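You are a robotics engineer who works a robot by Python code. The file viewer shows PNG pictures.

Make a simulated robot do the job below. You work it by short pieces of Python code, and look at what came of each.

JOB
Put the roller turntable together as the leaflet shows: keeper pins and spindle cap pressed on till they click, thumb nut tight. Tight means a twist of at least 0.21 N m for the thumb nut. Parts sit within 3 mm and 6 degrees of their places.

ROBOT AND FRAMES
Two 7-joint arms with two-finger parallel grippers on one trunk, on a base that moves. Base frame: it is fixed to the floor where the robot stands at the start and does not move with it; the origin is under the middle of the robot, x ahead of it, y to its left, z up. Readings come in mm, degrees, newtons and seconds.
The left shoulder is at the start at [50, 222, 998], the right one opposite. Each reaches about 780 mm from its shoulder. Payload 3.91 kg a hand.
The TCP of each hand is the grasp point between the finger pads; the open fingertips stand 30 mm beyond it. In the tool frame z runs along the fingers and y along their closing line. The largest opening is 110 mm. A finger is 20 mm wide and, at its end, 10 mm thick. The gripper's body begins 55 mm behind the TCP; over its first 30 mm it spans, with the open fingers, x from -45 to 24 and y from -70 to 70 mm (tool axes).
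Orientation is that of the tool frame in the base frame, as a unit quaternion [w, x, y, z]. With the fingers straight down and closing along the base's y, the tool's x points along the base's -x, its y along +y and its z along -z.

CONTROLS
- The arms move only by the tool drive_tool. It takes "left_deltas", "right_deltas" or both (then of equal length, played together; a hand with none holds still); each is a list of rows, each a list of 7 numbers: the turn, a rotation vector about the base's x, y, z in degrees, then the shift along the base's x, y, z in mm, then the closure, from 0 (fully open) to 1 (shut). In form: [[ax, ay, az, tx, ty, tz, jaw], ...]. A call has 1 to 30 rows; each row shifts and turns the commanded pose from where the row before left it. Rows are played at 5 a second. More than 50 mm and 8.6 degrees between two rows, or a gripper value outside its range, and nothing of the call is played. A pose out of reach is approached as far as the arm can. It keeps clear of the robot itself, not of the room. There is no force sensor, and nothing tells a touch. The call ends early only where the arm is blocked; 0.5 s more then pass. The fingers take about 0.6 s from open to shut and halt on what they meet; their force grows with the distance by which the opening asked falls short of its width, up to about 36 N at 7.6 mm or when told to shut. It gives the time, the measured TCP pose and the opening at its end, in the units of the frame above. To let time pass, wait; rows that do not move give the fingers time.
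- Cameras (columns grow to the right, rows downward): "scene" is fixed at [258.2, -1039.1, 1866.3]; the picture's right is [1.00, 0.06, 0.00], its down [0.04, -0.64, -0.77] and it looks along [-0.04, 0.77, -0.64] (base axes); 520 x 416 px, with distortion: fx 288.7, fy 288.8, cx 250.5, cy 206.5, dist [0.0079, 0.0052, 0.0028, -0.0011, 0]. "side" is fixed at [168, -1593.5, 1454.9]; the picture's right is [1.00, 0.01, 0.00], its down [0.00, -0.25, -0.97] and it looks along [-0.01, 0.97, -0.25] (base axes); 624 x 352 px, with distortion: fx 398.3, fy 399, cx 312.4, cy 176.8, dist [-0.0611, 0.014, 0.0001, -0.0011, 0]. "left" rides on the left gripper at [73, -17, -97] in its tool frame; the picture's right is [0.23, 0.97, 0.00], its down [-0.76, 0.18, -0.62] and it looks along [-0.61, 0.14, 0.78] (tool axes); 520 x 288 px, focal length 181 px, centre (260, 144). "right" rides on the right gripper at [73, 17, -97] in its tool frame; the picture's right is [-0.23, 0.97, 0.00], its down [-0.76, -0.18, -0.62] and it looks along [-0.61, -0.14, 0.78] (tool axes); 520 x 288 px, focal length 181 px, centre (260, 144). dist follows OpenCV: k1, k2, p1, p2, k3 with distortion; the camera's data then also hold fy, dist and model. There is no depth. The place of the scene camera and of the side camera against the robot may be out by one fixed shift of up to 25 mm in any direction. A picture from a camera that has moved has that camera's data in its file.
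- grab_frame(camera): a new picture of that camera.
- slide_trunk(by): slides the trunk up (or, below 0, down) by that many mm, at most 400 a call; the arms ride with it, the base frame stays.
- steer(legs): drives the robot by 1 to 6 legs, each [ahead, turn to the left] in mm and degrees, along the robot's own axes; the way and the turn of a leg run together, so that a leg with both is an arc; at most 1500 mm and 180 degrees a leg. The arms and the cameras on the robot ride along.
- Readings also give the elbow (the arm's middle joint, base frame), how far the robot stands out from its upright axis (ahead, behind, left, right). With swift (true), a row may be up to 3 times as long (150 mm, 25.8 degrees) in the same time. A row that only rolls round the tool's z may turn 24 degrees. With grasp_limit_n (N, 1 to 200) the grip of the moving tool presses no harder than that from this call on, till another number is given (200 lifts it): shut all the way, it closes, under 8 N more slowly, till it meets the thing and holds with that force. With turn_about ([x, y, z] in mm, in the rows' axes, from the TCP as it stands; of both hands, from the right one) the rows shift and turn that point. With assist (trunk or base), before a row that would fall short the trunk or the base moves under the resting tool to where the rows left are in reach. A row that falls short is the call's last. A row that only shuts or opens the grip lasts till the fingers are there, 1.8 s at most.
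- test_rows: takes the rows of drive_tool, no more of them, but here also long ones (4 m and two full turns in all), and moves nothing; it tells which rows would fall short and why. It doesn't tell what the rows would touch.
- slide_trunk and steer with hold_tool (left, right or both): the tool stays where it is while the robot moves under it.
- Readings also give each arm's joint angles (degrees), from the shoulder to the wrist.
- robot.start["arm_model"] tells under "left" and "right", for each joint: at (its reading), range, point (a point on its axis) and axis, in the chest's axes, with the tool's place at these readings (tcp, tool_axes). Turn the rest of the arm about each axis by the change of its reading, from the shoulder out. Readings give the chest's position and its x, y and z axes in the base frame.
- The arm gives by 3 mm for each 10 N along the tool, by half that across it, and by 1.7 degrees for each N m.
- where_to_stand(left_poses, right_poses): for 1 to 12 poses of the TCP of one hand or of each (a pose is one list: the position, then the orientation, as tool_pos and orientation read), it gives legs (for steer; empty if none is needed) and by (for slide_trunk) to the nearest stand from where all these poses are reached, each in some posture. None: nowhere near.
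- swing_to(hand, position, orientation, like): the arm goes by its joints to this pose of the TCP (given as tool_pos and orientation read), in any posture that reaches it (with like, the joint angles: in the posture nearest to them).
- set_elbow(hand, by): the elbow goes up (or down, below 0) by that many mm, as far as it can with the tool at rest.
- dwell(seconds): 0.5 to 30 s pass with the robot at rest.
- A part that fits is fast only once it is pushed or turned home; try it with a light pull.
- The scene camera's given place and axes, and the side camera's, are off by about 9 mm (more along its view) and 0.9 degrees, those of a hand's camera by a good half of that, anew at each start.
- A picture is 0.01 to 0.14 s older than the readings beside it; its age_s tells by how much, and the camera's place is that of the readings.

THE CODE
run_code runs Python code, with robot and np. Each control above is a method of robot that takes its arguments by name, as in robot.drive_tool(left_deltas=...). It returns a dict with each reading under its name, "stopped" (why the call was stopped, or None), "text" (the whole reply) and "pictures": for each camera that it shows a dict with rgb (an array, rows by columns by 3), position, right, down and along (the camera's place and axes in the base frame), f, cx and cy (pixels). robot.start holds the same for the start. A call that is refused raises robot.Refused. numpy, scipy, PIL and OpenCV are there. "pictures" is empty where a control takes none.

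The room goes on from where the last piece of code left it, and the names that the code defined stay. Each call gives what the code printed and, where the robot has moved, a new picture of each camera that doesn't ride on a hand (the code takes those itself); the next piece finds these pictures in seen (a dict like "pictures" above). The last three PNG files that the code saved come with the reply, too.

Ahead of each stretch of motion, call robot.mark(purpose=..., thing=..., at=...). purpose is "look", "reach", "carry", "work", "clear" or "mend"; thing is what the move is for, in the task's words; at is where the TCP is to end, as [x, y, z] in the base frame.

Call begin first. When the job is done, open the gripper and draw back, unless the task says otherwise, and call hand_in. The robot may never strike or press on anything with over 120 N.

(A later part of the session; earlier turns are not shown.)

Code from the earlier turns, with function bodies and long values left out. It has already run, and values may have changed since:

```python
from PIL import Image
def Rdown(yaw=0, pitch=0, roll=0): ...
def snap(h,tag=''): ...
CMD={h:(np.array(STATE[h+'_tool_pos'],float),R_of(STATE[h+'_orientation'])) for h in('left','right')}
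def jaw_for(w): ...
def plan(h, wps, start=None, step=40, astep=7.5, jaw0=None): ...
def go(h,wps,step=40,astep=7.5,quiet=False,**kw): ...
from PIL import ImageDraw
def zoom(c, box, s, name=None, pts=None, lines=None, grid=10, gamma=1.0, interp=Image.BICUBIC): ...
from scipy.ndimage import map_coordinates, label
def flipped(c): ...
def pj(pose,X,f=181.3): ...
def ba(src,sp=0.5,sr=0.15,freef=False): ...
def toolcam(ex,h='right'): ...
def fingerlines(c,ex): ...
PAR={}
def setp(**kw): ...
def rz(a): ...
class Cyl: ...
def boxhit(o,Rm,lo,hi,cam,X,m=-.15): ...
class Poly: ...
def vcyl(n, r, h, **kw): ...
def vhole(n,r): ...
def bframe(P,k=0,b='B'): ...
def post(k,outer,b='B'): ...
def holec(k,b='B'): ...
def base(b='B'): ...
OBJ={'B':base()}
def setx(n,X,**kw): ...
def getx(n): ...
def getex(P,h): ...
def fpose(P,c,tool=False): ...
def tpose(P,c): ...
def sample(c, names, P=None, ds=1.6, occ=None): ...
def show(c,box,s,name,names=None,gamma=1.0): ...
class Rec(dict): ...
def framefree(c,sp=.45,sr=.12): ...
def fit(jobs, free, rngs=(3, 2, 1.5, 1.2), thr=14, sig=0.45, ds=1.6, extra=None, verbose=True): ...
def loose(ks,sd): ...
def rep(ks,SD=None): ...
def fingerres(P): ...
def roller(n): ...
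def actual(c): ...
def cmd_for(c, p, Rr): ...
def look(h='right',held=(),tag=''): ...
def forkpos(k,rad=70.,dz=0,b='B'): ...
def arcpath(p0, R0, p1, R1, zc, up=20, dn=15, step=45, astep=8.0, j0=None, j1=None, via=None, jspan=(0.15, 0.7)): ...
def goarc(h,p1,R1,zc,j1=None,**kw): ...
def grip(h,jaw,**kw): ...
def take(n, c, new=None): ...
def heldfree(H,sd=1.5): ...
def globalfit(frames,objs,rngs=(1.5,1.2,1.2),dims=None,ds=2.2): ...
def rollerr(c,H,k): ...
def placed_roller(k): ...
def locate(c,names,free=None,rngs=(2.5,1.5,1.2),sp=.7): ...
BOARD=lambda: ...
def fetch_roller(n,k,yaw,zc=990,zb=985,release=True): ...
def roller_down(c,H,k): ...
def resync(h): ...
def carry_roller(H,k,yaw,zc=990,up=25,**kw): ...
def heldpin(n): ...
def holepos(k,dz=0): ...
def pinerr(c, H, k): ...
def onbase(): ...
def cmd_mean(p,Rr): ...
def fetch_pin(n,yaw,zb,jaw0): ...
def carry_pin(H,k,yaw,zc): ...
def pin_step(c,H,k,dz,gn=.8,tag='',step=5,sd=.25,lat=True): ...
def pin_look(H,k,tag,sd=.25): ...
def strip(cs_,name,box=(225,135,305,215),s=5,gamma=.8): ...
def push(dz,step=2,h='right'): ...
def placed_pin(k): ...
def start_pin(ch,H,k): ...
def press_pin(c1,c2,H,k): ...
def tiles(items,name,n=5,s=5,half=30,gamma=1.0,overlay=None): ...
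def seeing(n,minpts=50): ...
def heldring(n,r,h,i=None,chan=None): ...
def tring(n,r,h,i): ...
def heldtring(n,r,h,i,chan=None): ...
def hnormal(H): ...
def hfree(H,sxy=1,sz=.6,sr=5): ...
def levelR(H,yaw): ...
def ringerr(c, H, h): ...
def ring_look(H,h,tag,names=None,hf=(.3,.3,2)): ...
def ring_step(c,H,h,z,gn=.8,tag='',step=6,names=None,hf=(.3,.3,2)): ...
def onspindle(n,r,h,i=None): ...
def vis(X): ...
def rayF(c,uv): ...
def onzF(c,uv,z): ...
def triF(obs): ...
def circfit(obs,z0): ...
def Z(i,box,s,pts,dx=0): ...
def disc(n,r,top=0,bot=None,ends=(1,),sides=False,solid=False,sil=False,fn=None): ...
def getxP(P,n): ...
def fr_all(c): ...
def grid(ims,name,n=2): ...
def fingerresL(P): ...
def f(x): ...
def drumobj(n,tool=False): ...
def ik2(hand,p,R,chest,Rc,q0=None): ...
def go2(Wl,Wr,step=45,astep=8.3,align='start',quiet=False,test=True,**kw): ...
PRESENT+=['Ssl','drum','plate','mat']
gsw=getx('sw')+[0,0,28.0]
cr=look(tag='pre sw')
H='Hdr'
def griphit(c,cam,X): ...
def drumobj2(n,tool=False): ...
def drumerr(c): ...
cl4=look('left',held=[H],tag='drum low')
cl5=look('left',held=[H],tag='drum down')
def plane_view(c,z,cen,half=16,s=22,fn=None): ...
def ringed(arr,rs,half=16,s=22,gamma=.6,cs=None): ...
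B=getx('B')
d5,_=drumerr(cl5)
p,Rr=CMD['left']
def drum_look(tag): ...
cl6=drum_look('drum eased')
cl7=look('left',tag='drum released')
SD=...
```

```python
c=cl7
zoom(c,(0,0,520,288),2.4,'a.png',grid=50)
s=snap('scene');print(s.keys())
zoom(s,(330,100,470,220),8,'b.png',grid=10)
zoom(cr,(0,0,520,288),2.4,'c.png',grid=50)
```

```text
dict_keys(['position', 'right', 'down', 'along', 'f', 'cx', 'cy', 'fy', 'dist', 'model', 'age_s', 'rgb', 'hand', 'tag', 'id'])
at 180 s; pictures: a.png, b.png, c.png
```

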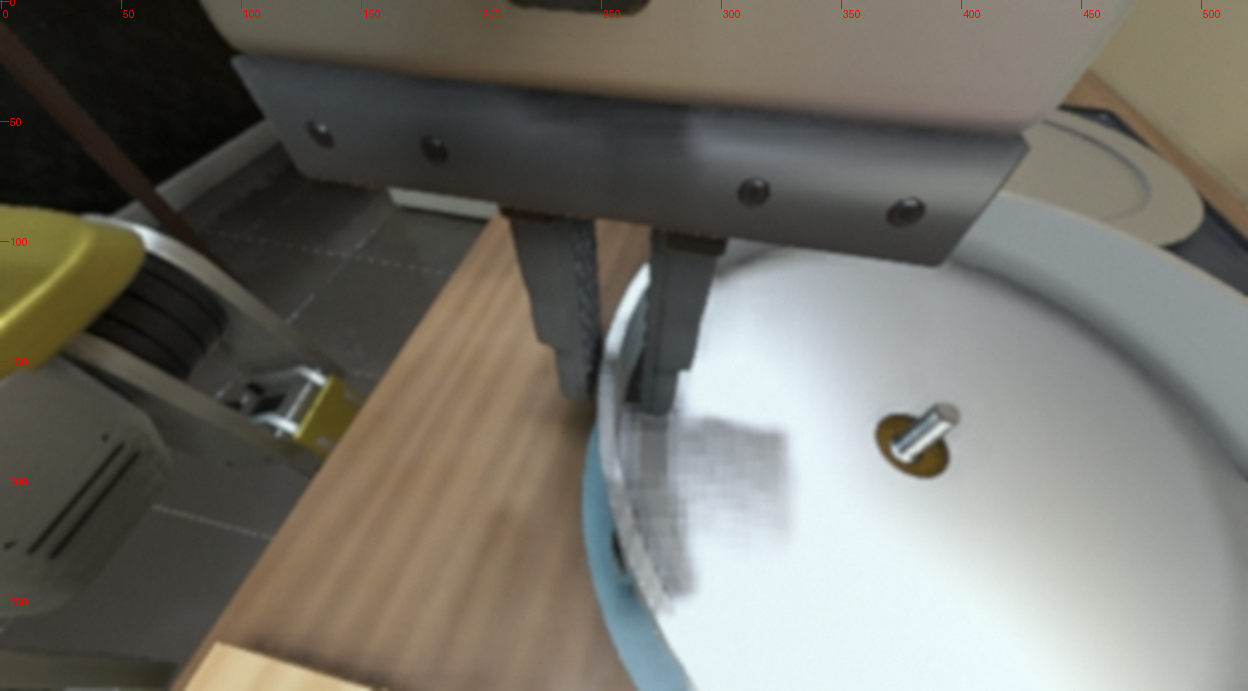

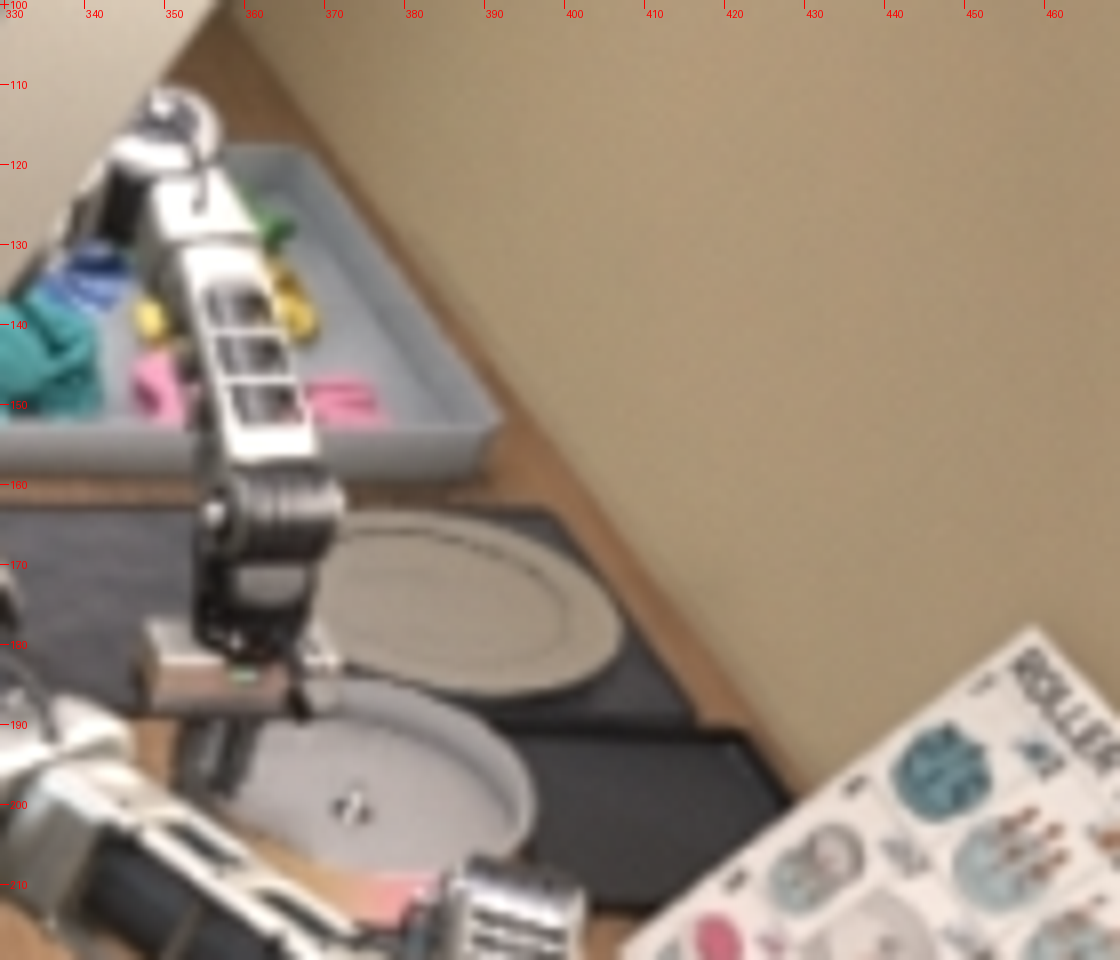

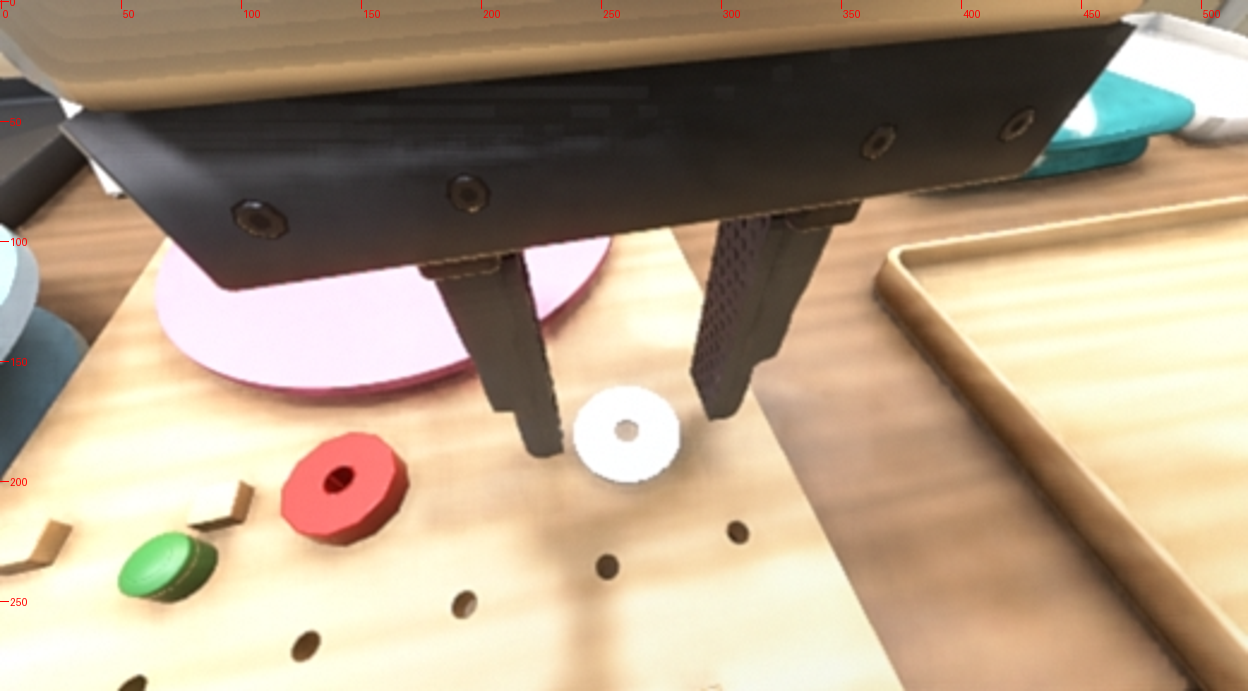

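```python
c=look('left',tag='drum tilted again');cl8=c
a=zoom(c,(355,158,405,208),16,None,grid=10,interp=Image.LANCZOS)
for k in range(6): PAR['f%d_%d'%(c['id'],k)]=PAR['f%d_%d'%(cl7['id'],k)]
b=show(c,(355,158,405,208),16,None,names=['B','Ssl','drum'])
im=Image.new('RGB',(1600,800));im.paste(a,(0,0));im.paste(b,(800,0));im.save('a.png')
s=snap('side');zoom(s,(400,140,540,230),9,'b.png',grid=10)
show(c,(220,60,520,288),4,'c.png',names=['B','Ssl','drum'])
```

```text
at 180 s; pictures: a.png, b.png, c.png
```

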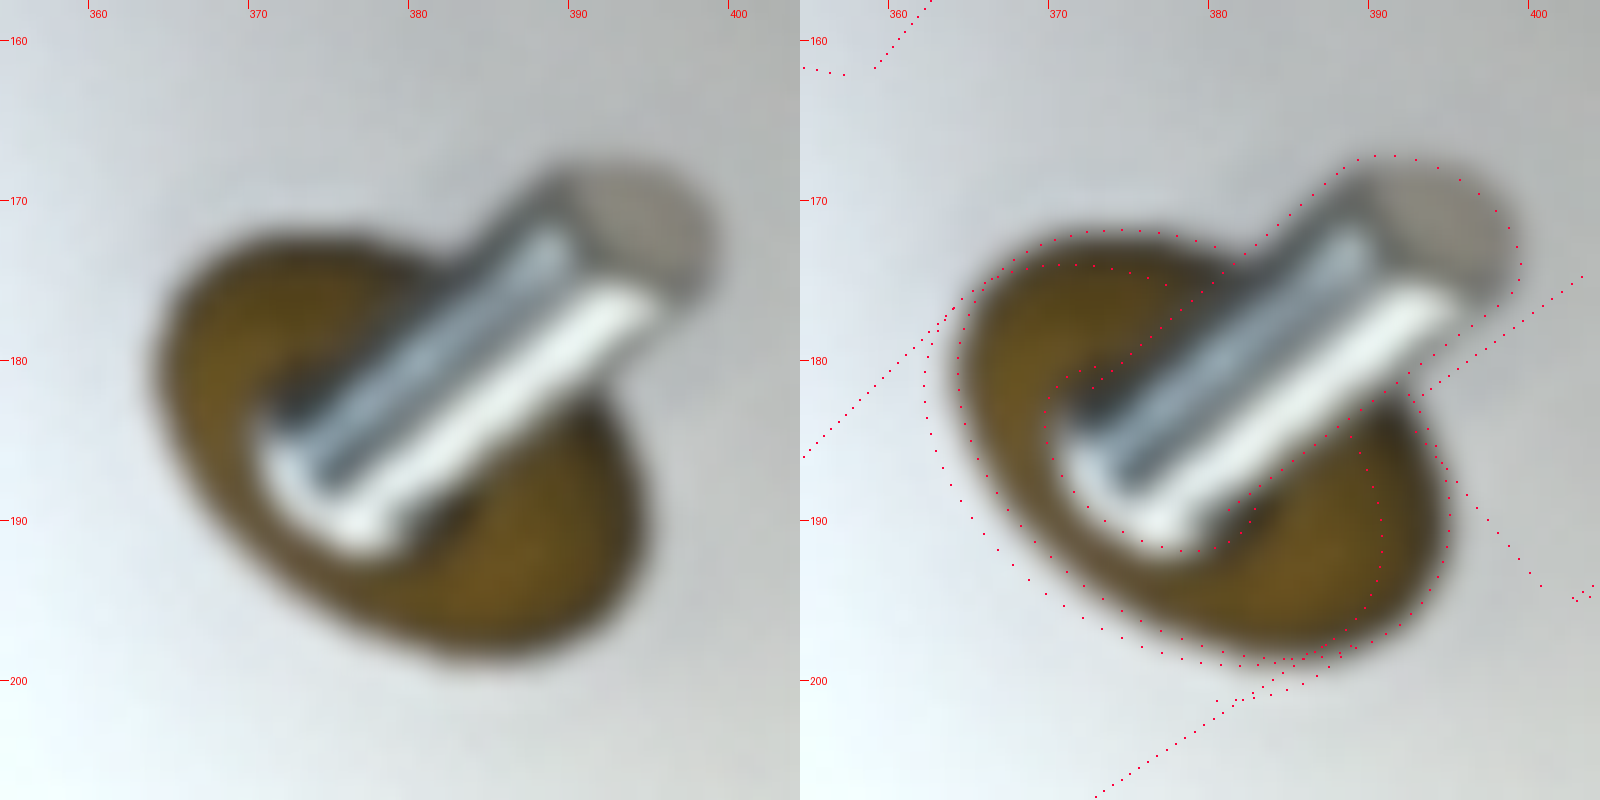

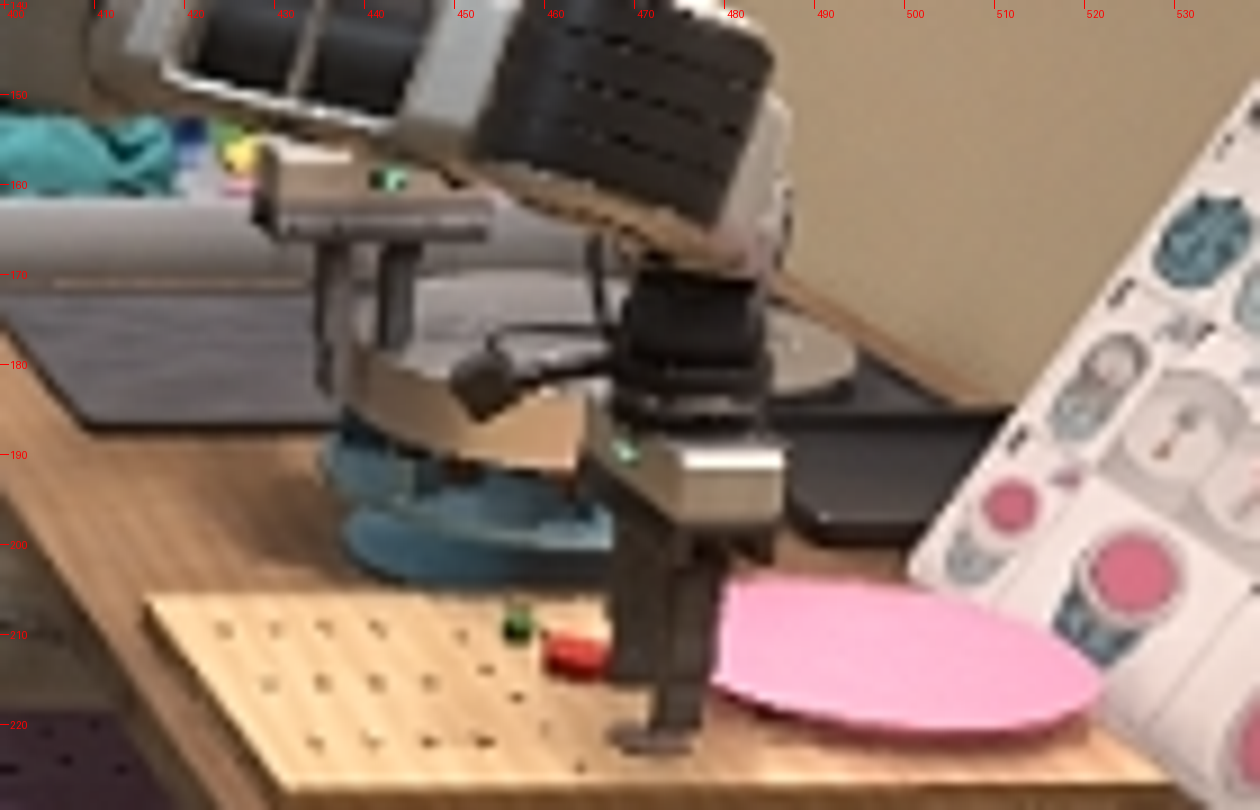

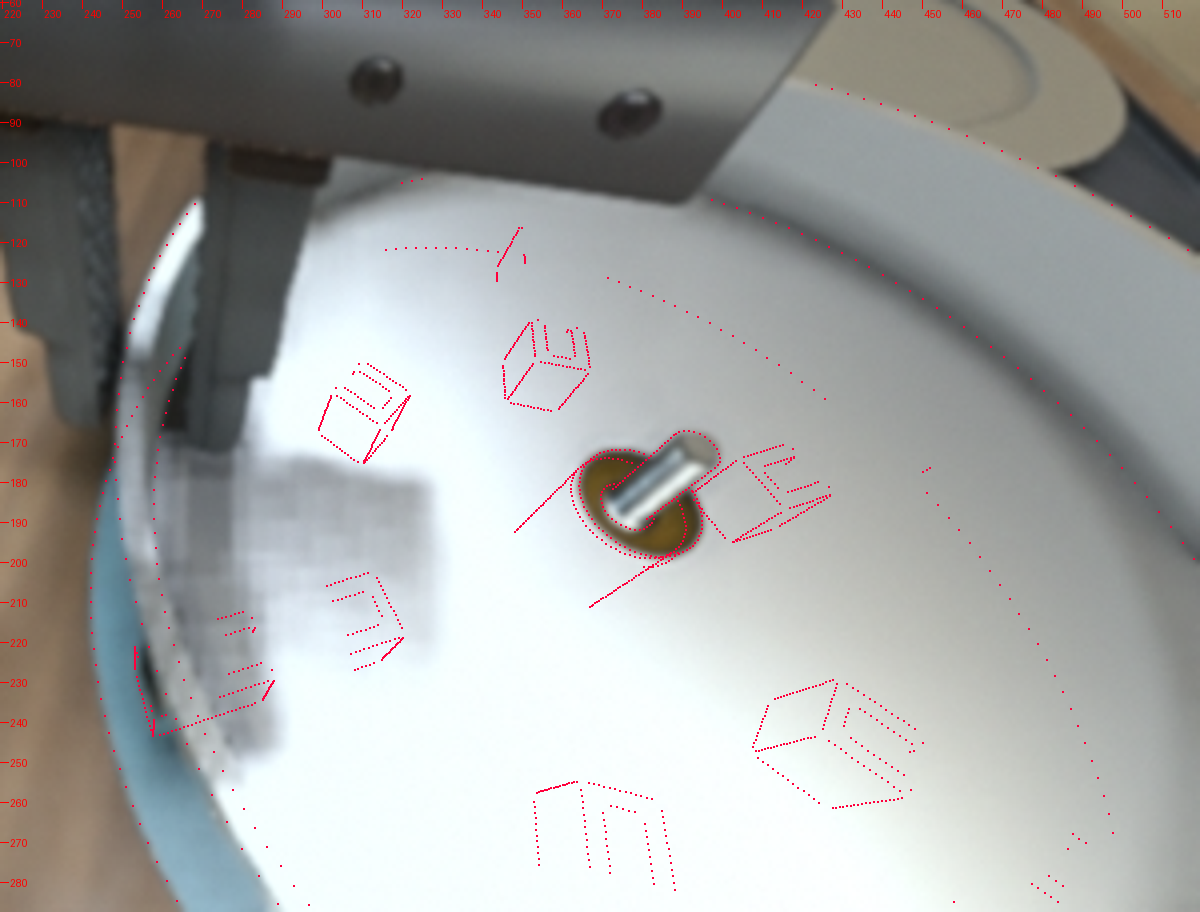

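```python
print(OBJ.keys())
cr2=look('right',tag='sw pre')
locate(cr2,['nut','cap','sw','mat']+(['board'] if 'board' in OBJ else []),free={'sw_x':(PAR['sw_x'],1),'sw_y':(PAR['sw_y'],1)})
print(getx('sw'),actual(cr2)[0],actual(cr2)[1].as_euler('xyz',degrees=True),cr2['cmd'][0],gsw)
show(cr2,(0,120,360,288),4,'a.png',names=['nut','cap','sw','mat'])
show(cr2,(210,140,320,215),12,'b.png',names=['sw'],gamma=2.5)
```

```text
dict_keys(['B', 'pin0', 'pin1', 'pin2', 'pin3', 'pin4', 'pin5', 'r00', 'r01', 'r02', 'r10', 'r11', 'r12', 'sleeve', 'nut', 'cap', 'ww', 'sw', 'Hr10', 'R4', 'Hr11', 'R3', 'Hr12', 'R2', 'Hr02', 'R5', 'Hr01', 'R0', 'Hr00', 'R1', 'Hpin3', 'K1', 'Hpin5', 'K4', 'Hpin4', 'K5', 'Hpin1', 'K2', 'Hpin0', 'K3', 'Hpin2', 'K0', 'Hww', 'Sww', 'Hsleeve', 'plate', 'mat', 'drum', 'Ssl', 'Hdr'])
 frame 121 sw pre n 385 good 0.93 d [-0.07, 0.23, -0.71, -0.02, 0.06, -0.06] act-cmd [-0.34, 0.07, 1.47]
[ 779.3 -133.7  869.2] [ 778.8 -134.   914. ] [-179.8   -0.1 -179.9] [ 779.2 -134.1  912.6] [ 778.9 -133.5  897.2]
at 180 s; pictures: a.png, b.png
```

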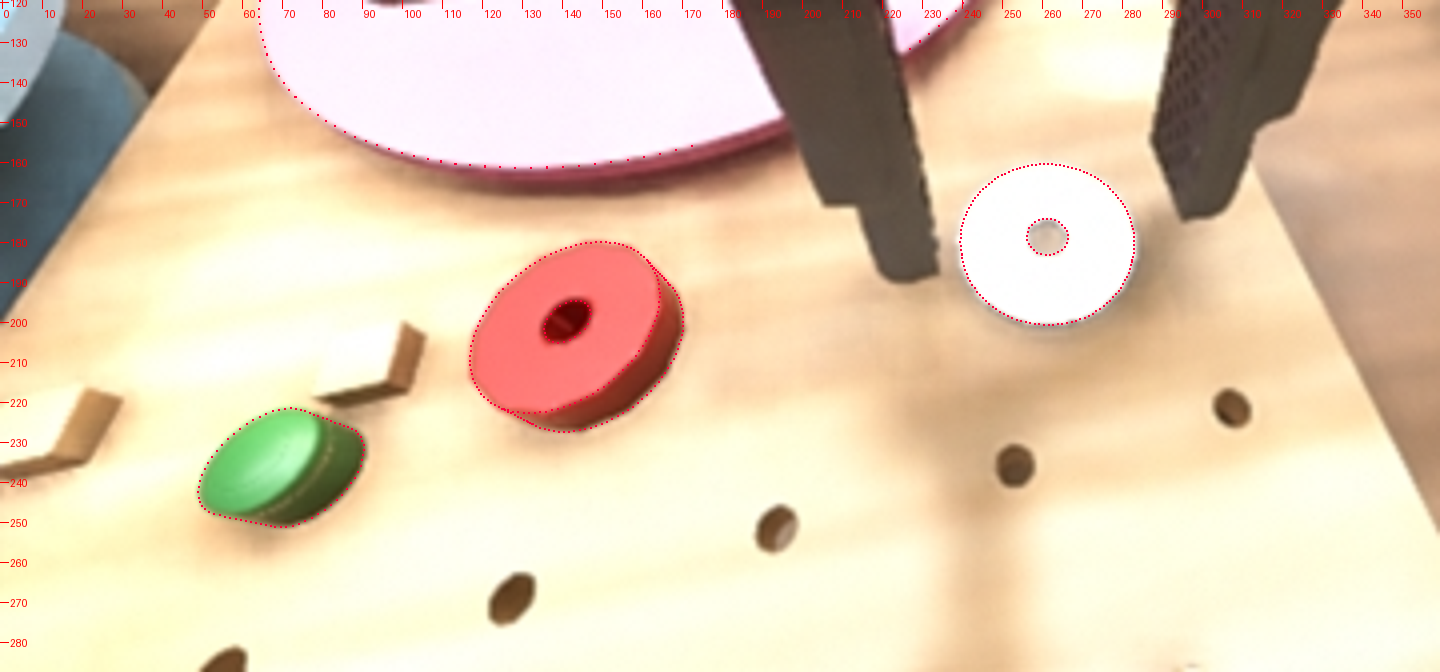

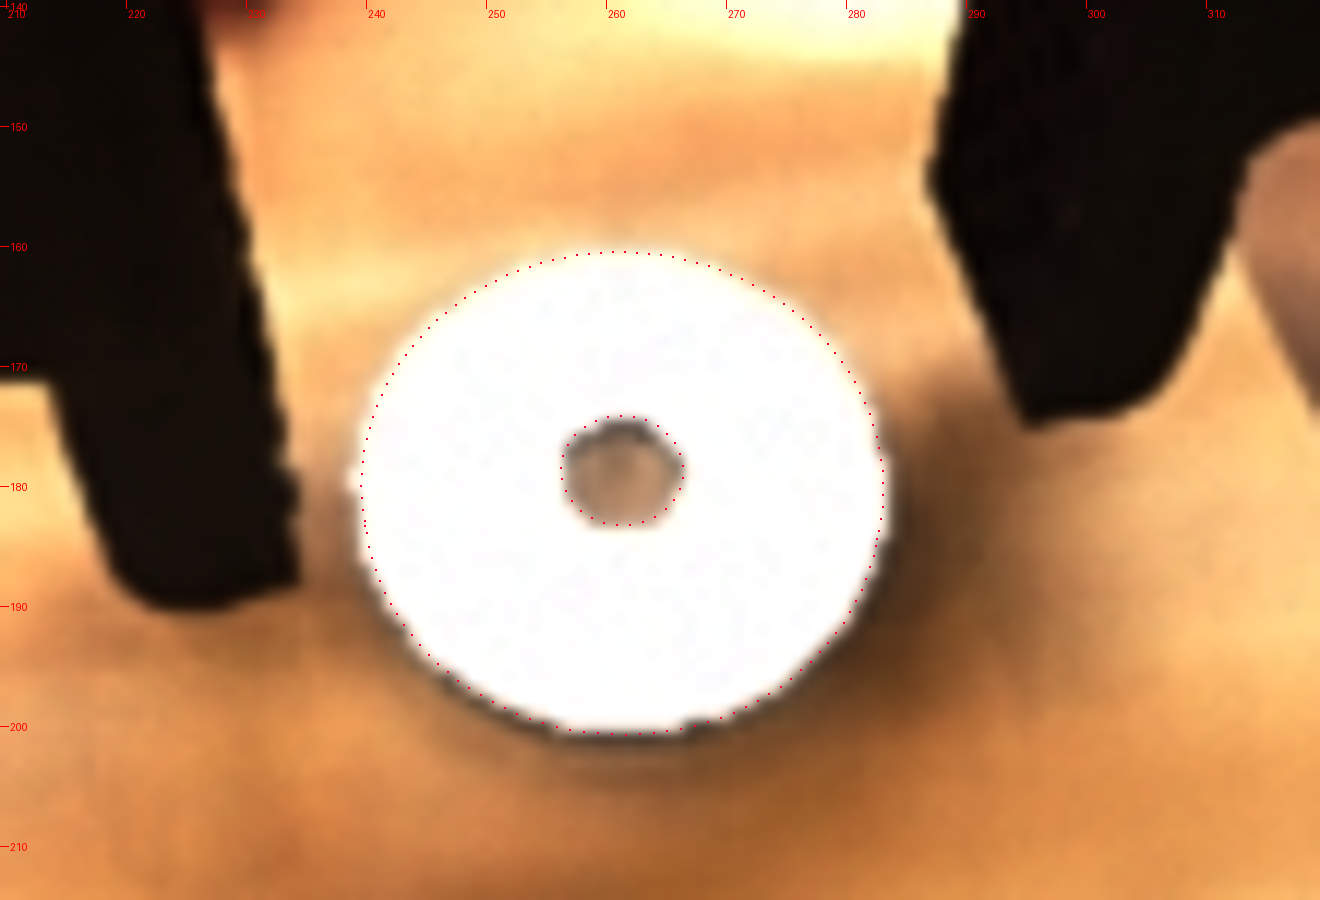

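```python
g=np.r_[getx('sw')[:2],896.9]
robot.mark(purpose='reach',thing='steel washer',at=g.round(1).tolist())
p,Rr=cmd_for(cr2,g,Rdown(0))
go('right',[(p,Rr,jaw_for(41),7)])
c=look('right',tag='sw low');locate(c,['nut','cap','sw','mat']);print(actual(c)[0]-g,actual(c)[1].as_euler('xyz',degrees=True));csw=c
show(c,(190,130,330,220),10,'b.png',names=['sw'],gamma=1.5)
```

```text
t=181.3 right pos [ 779.3 -133.2  898.6] err [-0.4  0.6  3.2] rot err [-0.21, 0.09, 0.47] w=40.7 q=[  92.2   69.2 -117.3  123.7 -104.    68.8 -114.9]
 frame 122 sw low n 364 good 0.88 d [0.25, -0.3, -0.65, 0.01, 0.07, -0.14] act-cmd [-0.08, 0.0, 2.63]
[ 0.3 -0.1  1.2] [-179.9   -0.1 -179.8]
at 181 s; pictures: scene, side, b.png
```

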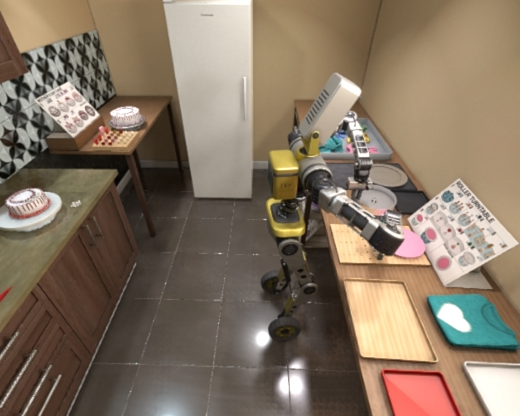

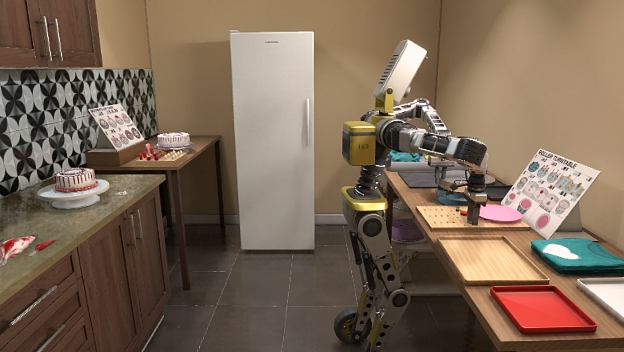

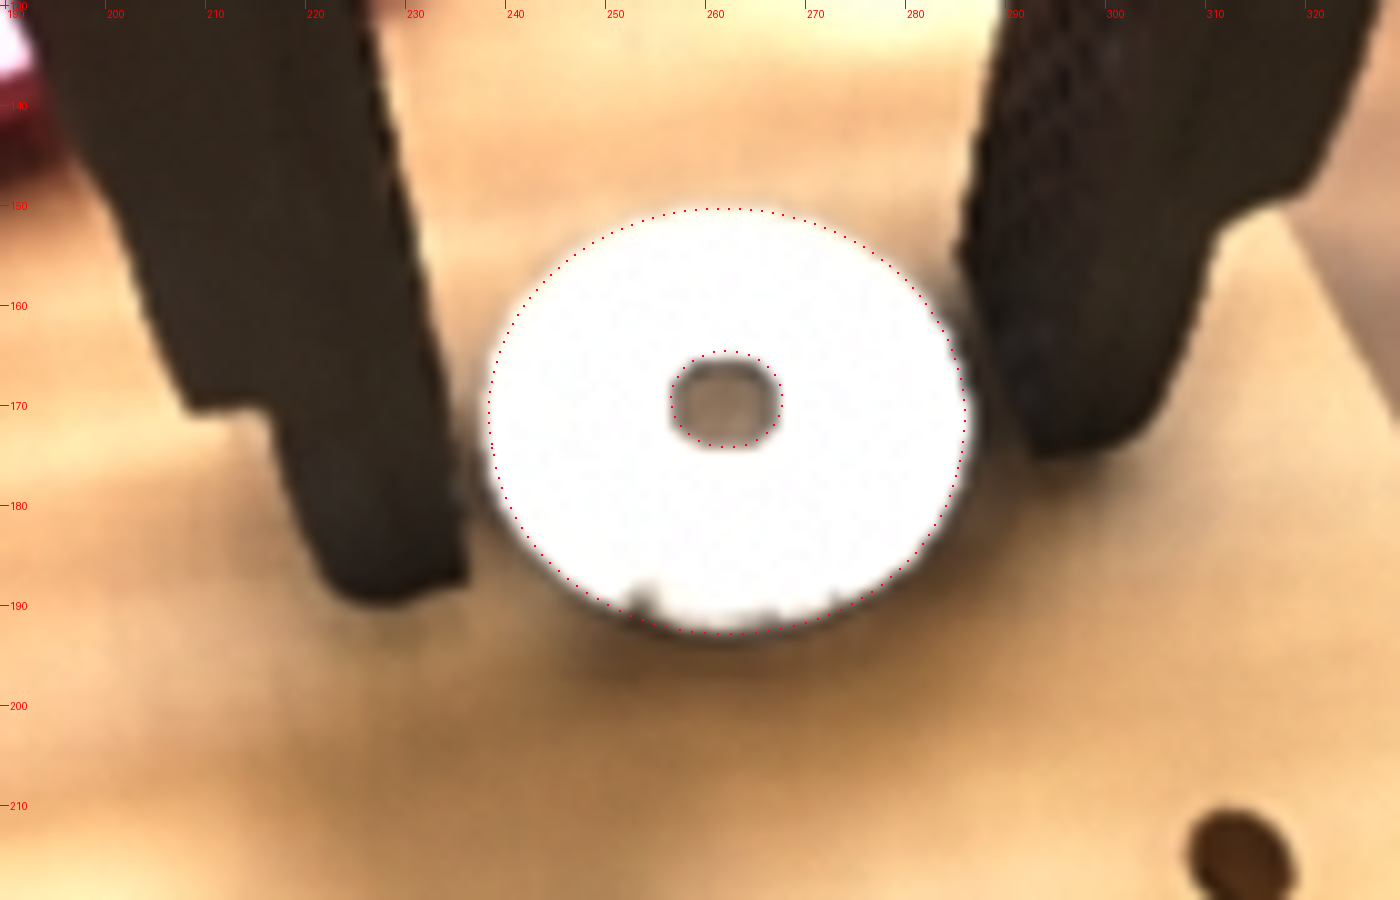

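```python
p,Rr=CMD['right']
go('right',[(p+[0,0,.5],Rr,jaw_for(39)),(None,None,1.0)],grasp_limit_n=14)
c=look('right',tag='sw gripped');locate(c,['nut','cap','mat']);print(actual(c)[0]);cs1=c
fit([(c,['sw'])],{'sw_x':(PAR['sw_x'],1.5),'sw_y':(PAR['sw_y'],1.5)},rngs=(2,1.5,1.2));print(getx('sw'))
show(c,(190,130,330,220),10,'a.png',names=['sw'],gamma=1.5)
```

```text
t=182.4 right pos [ 779.3 -132.9  898.6] err [-0.4  0.9  2.7] rot err [-0.21, 0.09, 0.24] w=35.1 q=[  92.2   69.3 -117.2  123.8 -104.    68.8 -114.7]
 frame 123 sw gripped n 278 good 0.92 d [0.28, -0.32, -0.63, -0.03, 0.04, -0.08] act-cmd [-0.04, 0.24, 2.18]
[ 779.7 -133.5  898.1]
n 73 med 0.29
[ 779.5 -133.9  869.2]
at 182 s; pictures: scene, side, a.png
```

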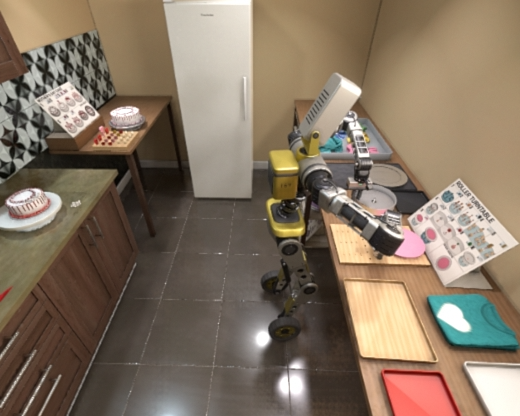

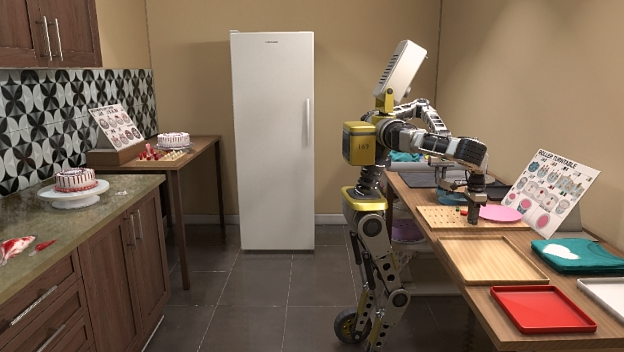

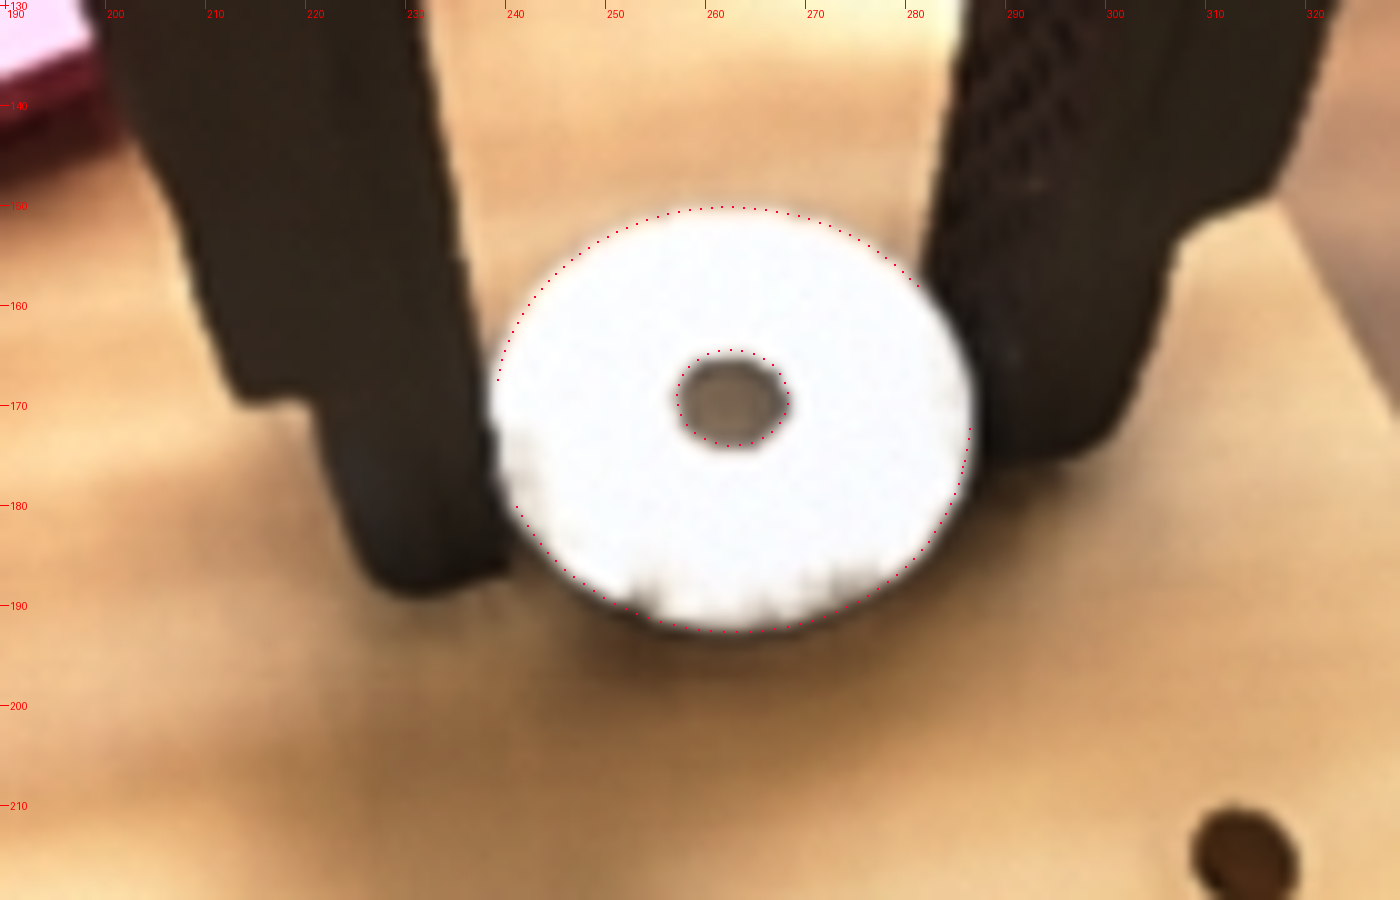

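```python
H2=take('sw',cs1);PAR['Hsw_rx']=0.;PAR['Hsw_ry']=0.
OBJ[H2]=heldtring(H2,'sw_r','sw_h','sw_i');print(getx(H2))
tgt=np.array([890,70,1025.])
robot.mark(purpose='carry',thing='steel washer',at=[832.3,170.5,967])
p,Rr=CMD['right'];go('right',[(p+[0,0,20],Rr,None,10)])
c=look('right',held=[H2],tag='sw lifted');locate(c,['nut','cap','mat'])
fit([(c,[H2])],hfree(H2,1,.6,5),rngs=(2,1.5,1.2));print(getx(H2),PAR['Hsw_rx'],PAR['Hsw_ry'])
show(c,(190,130,330,220),10,'a.png',names=[H2],gamma=1.5)
```

```text
[ 0.1  0.  28.9]
t=183.3 right pos [ 779.6 -133.4  916.4] err [-0.1  0.4  0.5] rot err [-0.21, -0.02, 0.24] w=35.1 q=[  94.3   70.4 -115.5  125.5 -101.7   71.7 -115. ]
 frame 124 sw lifted n 300 good 0.94 d [0.4, 0.12, 0.82, 0.01, 0.03, -0.08] act-cmd [-0.3, 1.34, 0.97]
n 71 med 0.2
[ 0.3 -0.3 28.7] -0.8147223880338157 -0.59097607328924
at 183 s; pictures: scene, side, a.png
```

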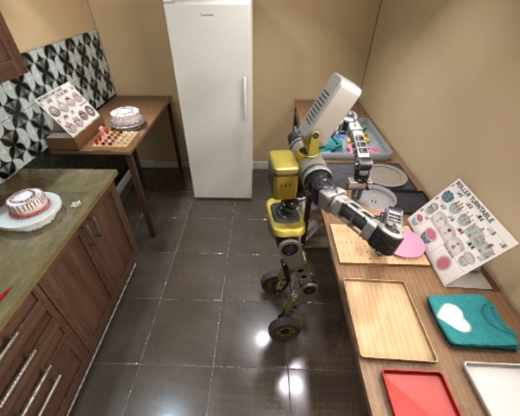

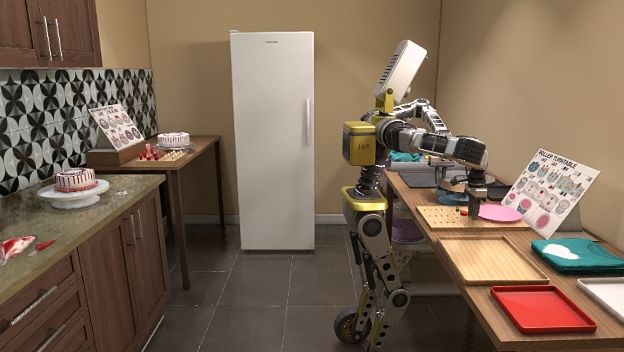

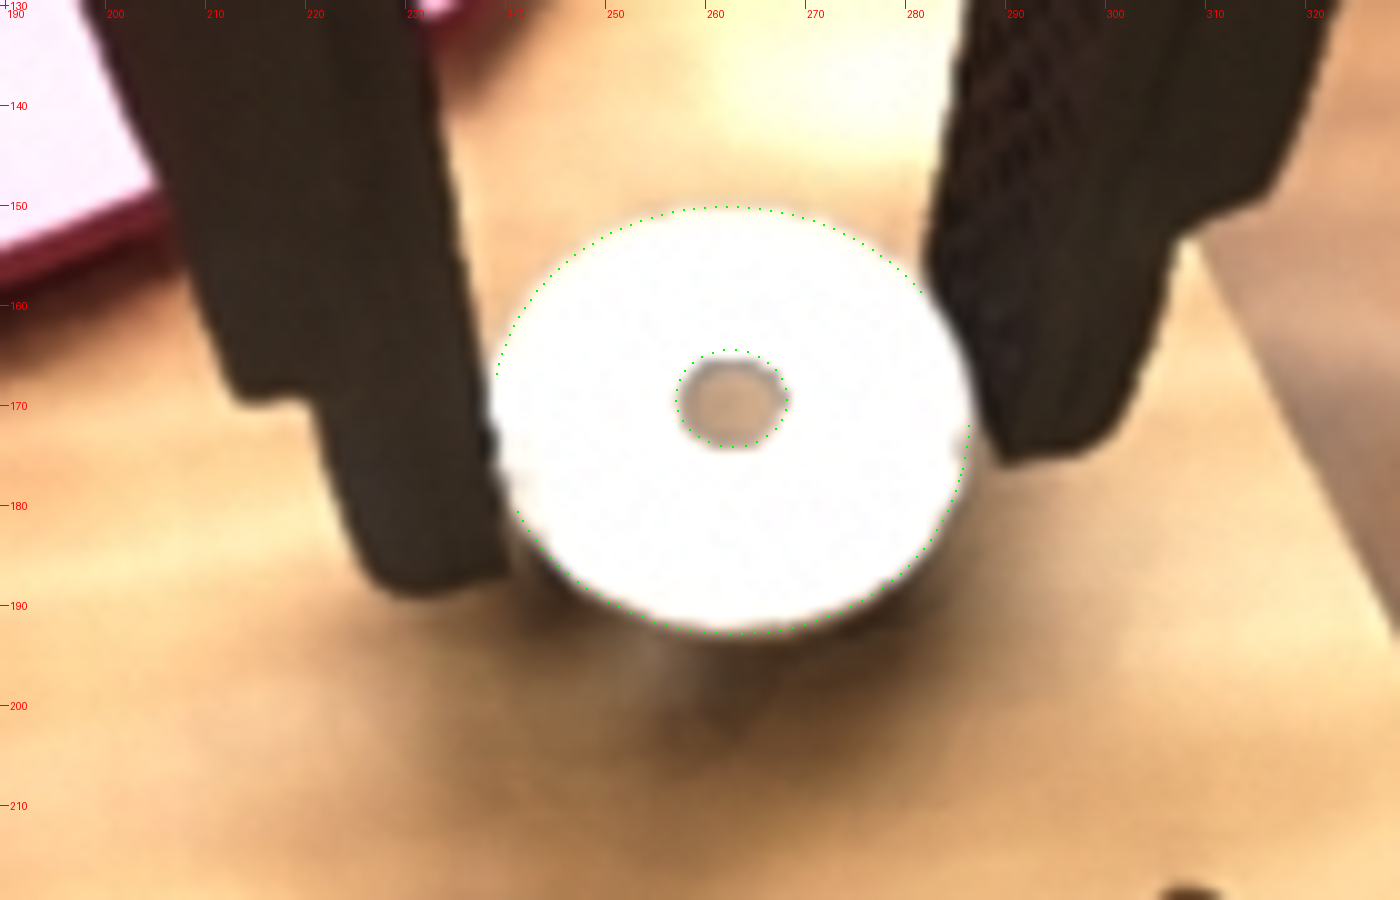

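```python
p,Rr=CMD['right']
W=[(p+[4,10,40],Rr,None,45),(p+[22,45,75],Rr,None,49),(p+[48,90,97],Rr,None,49.9),(p+[78,140,107],Rr,None,49),(np.array([885,62,1025.]),Rdown(0),None,49)]
rows,_,_=plan('right',W);print(robot.test_rows(right_deltas=rows)['text'][:400])
go('right',W)
c=look('right',held=[H2],tag='drum from right');cdr=c
zoom(c,(0,0,520,288),2.8,'a.png',grid=50)
show(c,(0,40,260,288),4.5,'b.png',names=['B','Ssl','drum'])
```

```text
every row is in reach
t=185.5 right pos [ 884.8   62.1 1026.4] err [-0.2  0.1  1.4] rot err [-0.23, 0.0, 0.0] w=35.1 q=[ 102.1   28.3 -103.1   92.9  -79.7   82.4 -109. ]
at 185 s; pictures: scene, side, a.png, b.png
```

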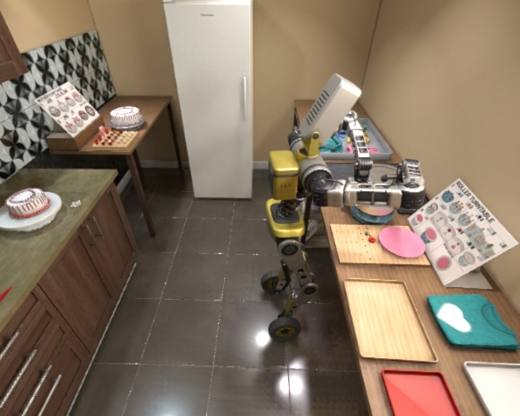

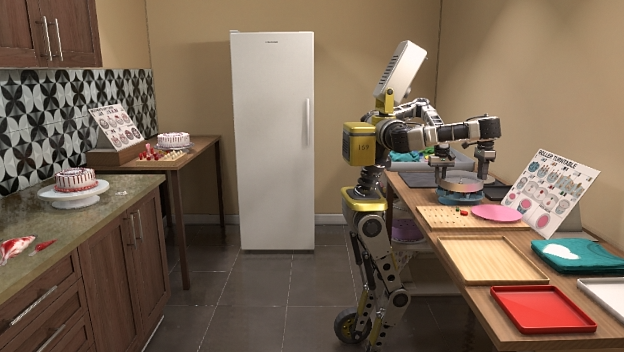

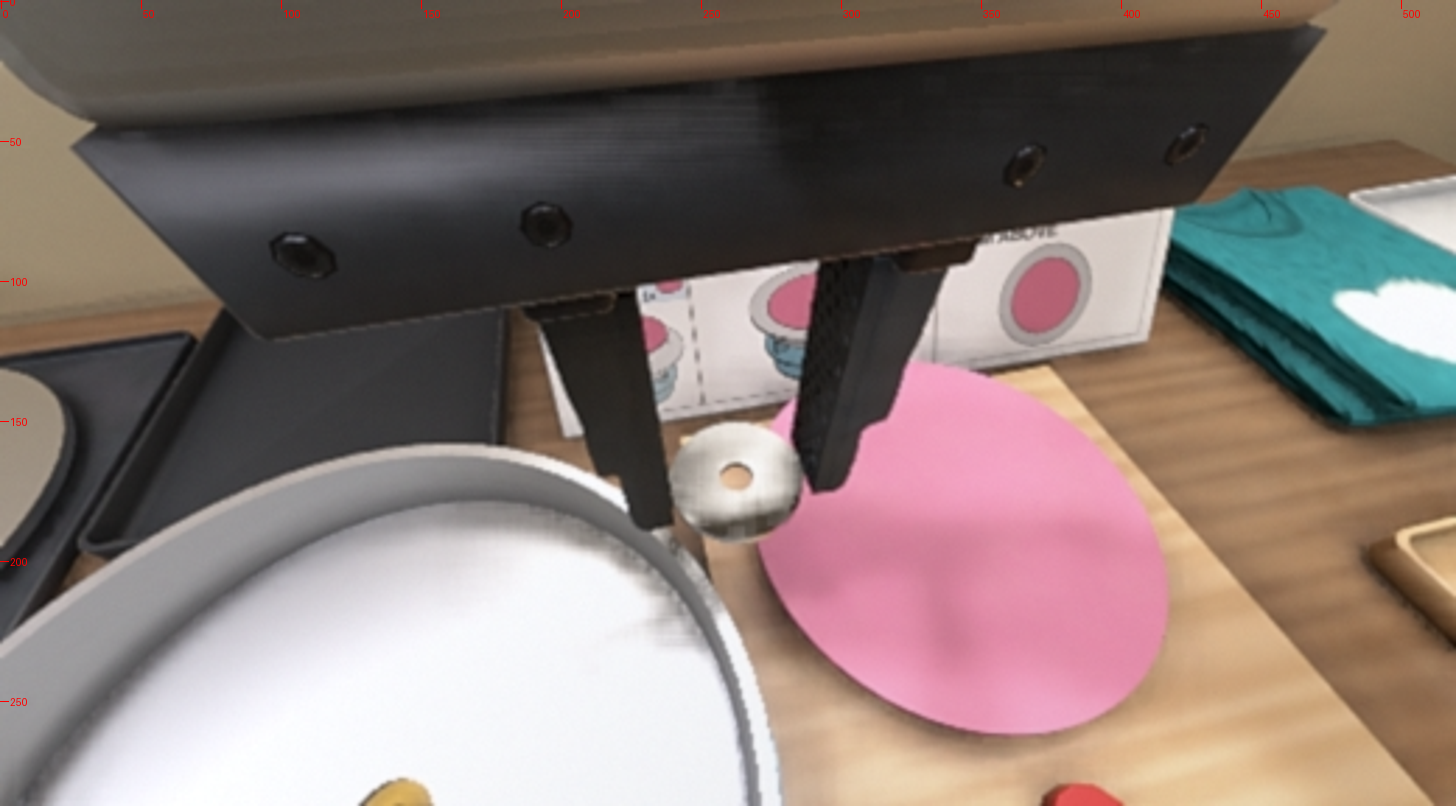

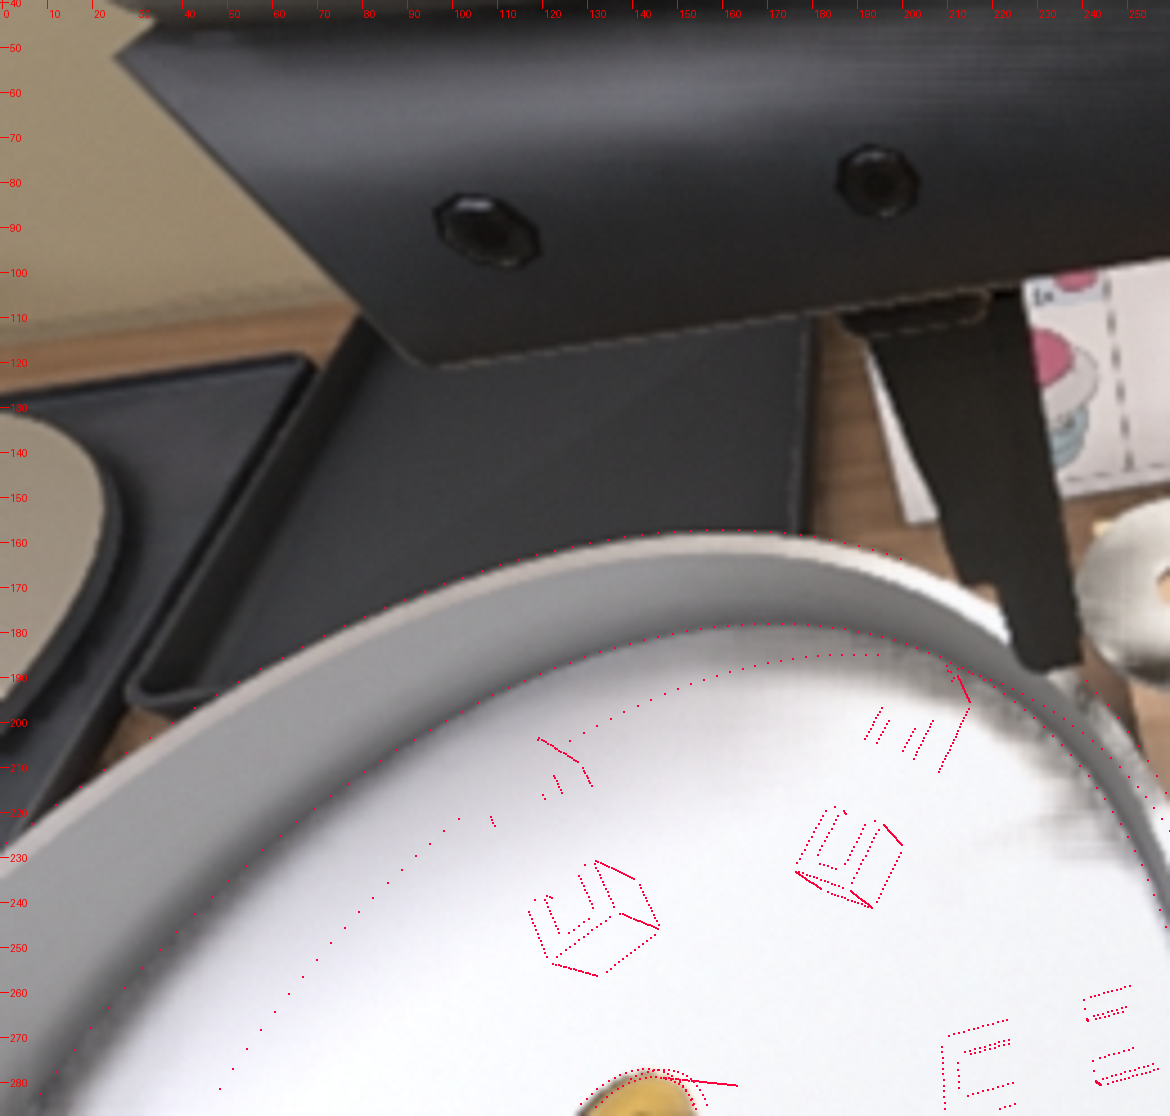

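```python
def drumobj3(n):
    o=drumobj(n,False);o[0].ends=(1,);o[0].sides=False;o[1].ends=(1,);o[1].wt=1.;o[2].wt=1.5;o[2].ends=(1,)
    return o
OBJ['drum']=drumobj3('drum')
PRESENT.append('drum')
for c in (cdr,cl8): c['objs']=list(PRESENT)
fr={**framefree(cdr,.7,.12),**framefree(cl8,.8,.15),**hfree('drum',2,3,3),'dr_i':(96.2,1),'dr_r':(101.16,.3),'dr_f':(33,2)}
SD=fit([(cdr,['drum','mat','nut','plate']),(cl8,['drum','B','Ssl'])],fr,rngs=(3,2,1.5,1.2),thr=8,ds=1.5)
print({k:(round(PAR[k],2),round(SD[k],2)) for k in fr})
show(cdr,(0,130,420,288),3.6,'a.png',names=['drum','mat','Ssl','B'])
show(cl8,(220,60,520,288),4,'b.png',names=['B','Ssl','drum'])
zoom(seen['side']|{'hand':'side'},(425,160,505,210),16,'c.png',grid=10)
```

```text
n 692 med 0.1
{'f125_0': (np.float64(0.33), np.float64(0.21)), 'f125_1': (np.float64(0.04), np.float64(0.19)), 'f125_2': (np.float64(-0.38), np.float64(0.17)), 'f125_3': (np.float64(0.02), np.float64(0.04)), 'f125_4': (np.float64(0.05), np.float64(0.08)), 'f125_5': (np.float64(-0.07), np.float64(0.03)), 'f119_0': (np.float64(-1.35), np.float64(0.14)), 'f119_1': (np.float64(-0.11), np.float64(0.27)), 'f119_2': (np.float64(-0.82), np.float64(0.3)), 'f119_3': (np.float64(-0.03), np.float64(0.13)), 'f119_4': (np.float64(0.16), np.float64(0.12)), 'f119_5': (np.float64(-0.01), np.float64(0.14)), 'drum_x': (np.float64(831.5), np.float64(0.25)), 'drum_y': (np.float64(168.23), np.float64(0.26)), 'drum_z': (np.float64(972.0), np.float64(0.42)), 'drum_rx': (np.float64(3.45), np.float64(0.21)), 'drum_ry': (np.float64(-2.18), np.float64(0.26)), 'dr_i': (np.float64(96.44), np.float64(0.23)), 'dr_r': (np.float64(100.96), np.float64(0.23)), 'dr_f': (np.float64(33.29), np.float64(0.28))}
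at 185 s; pictures: a.png, b.png, c.png
```

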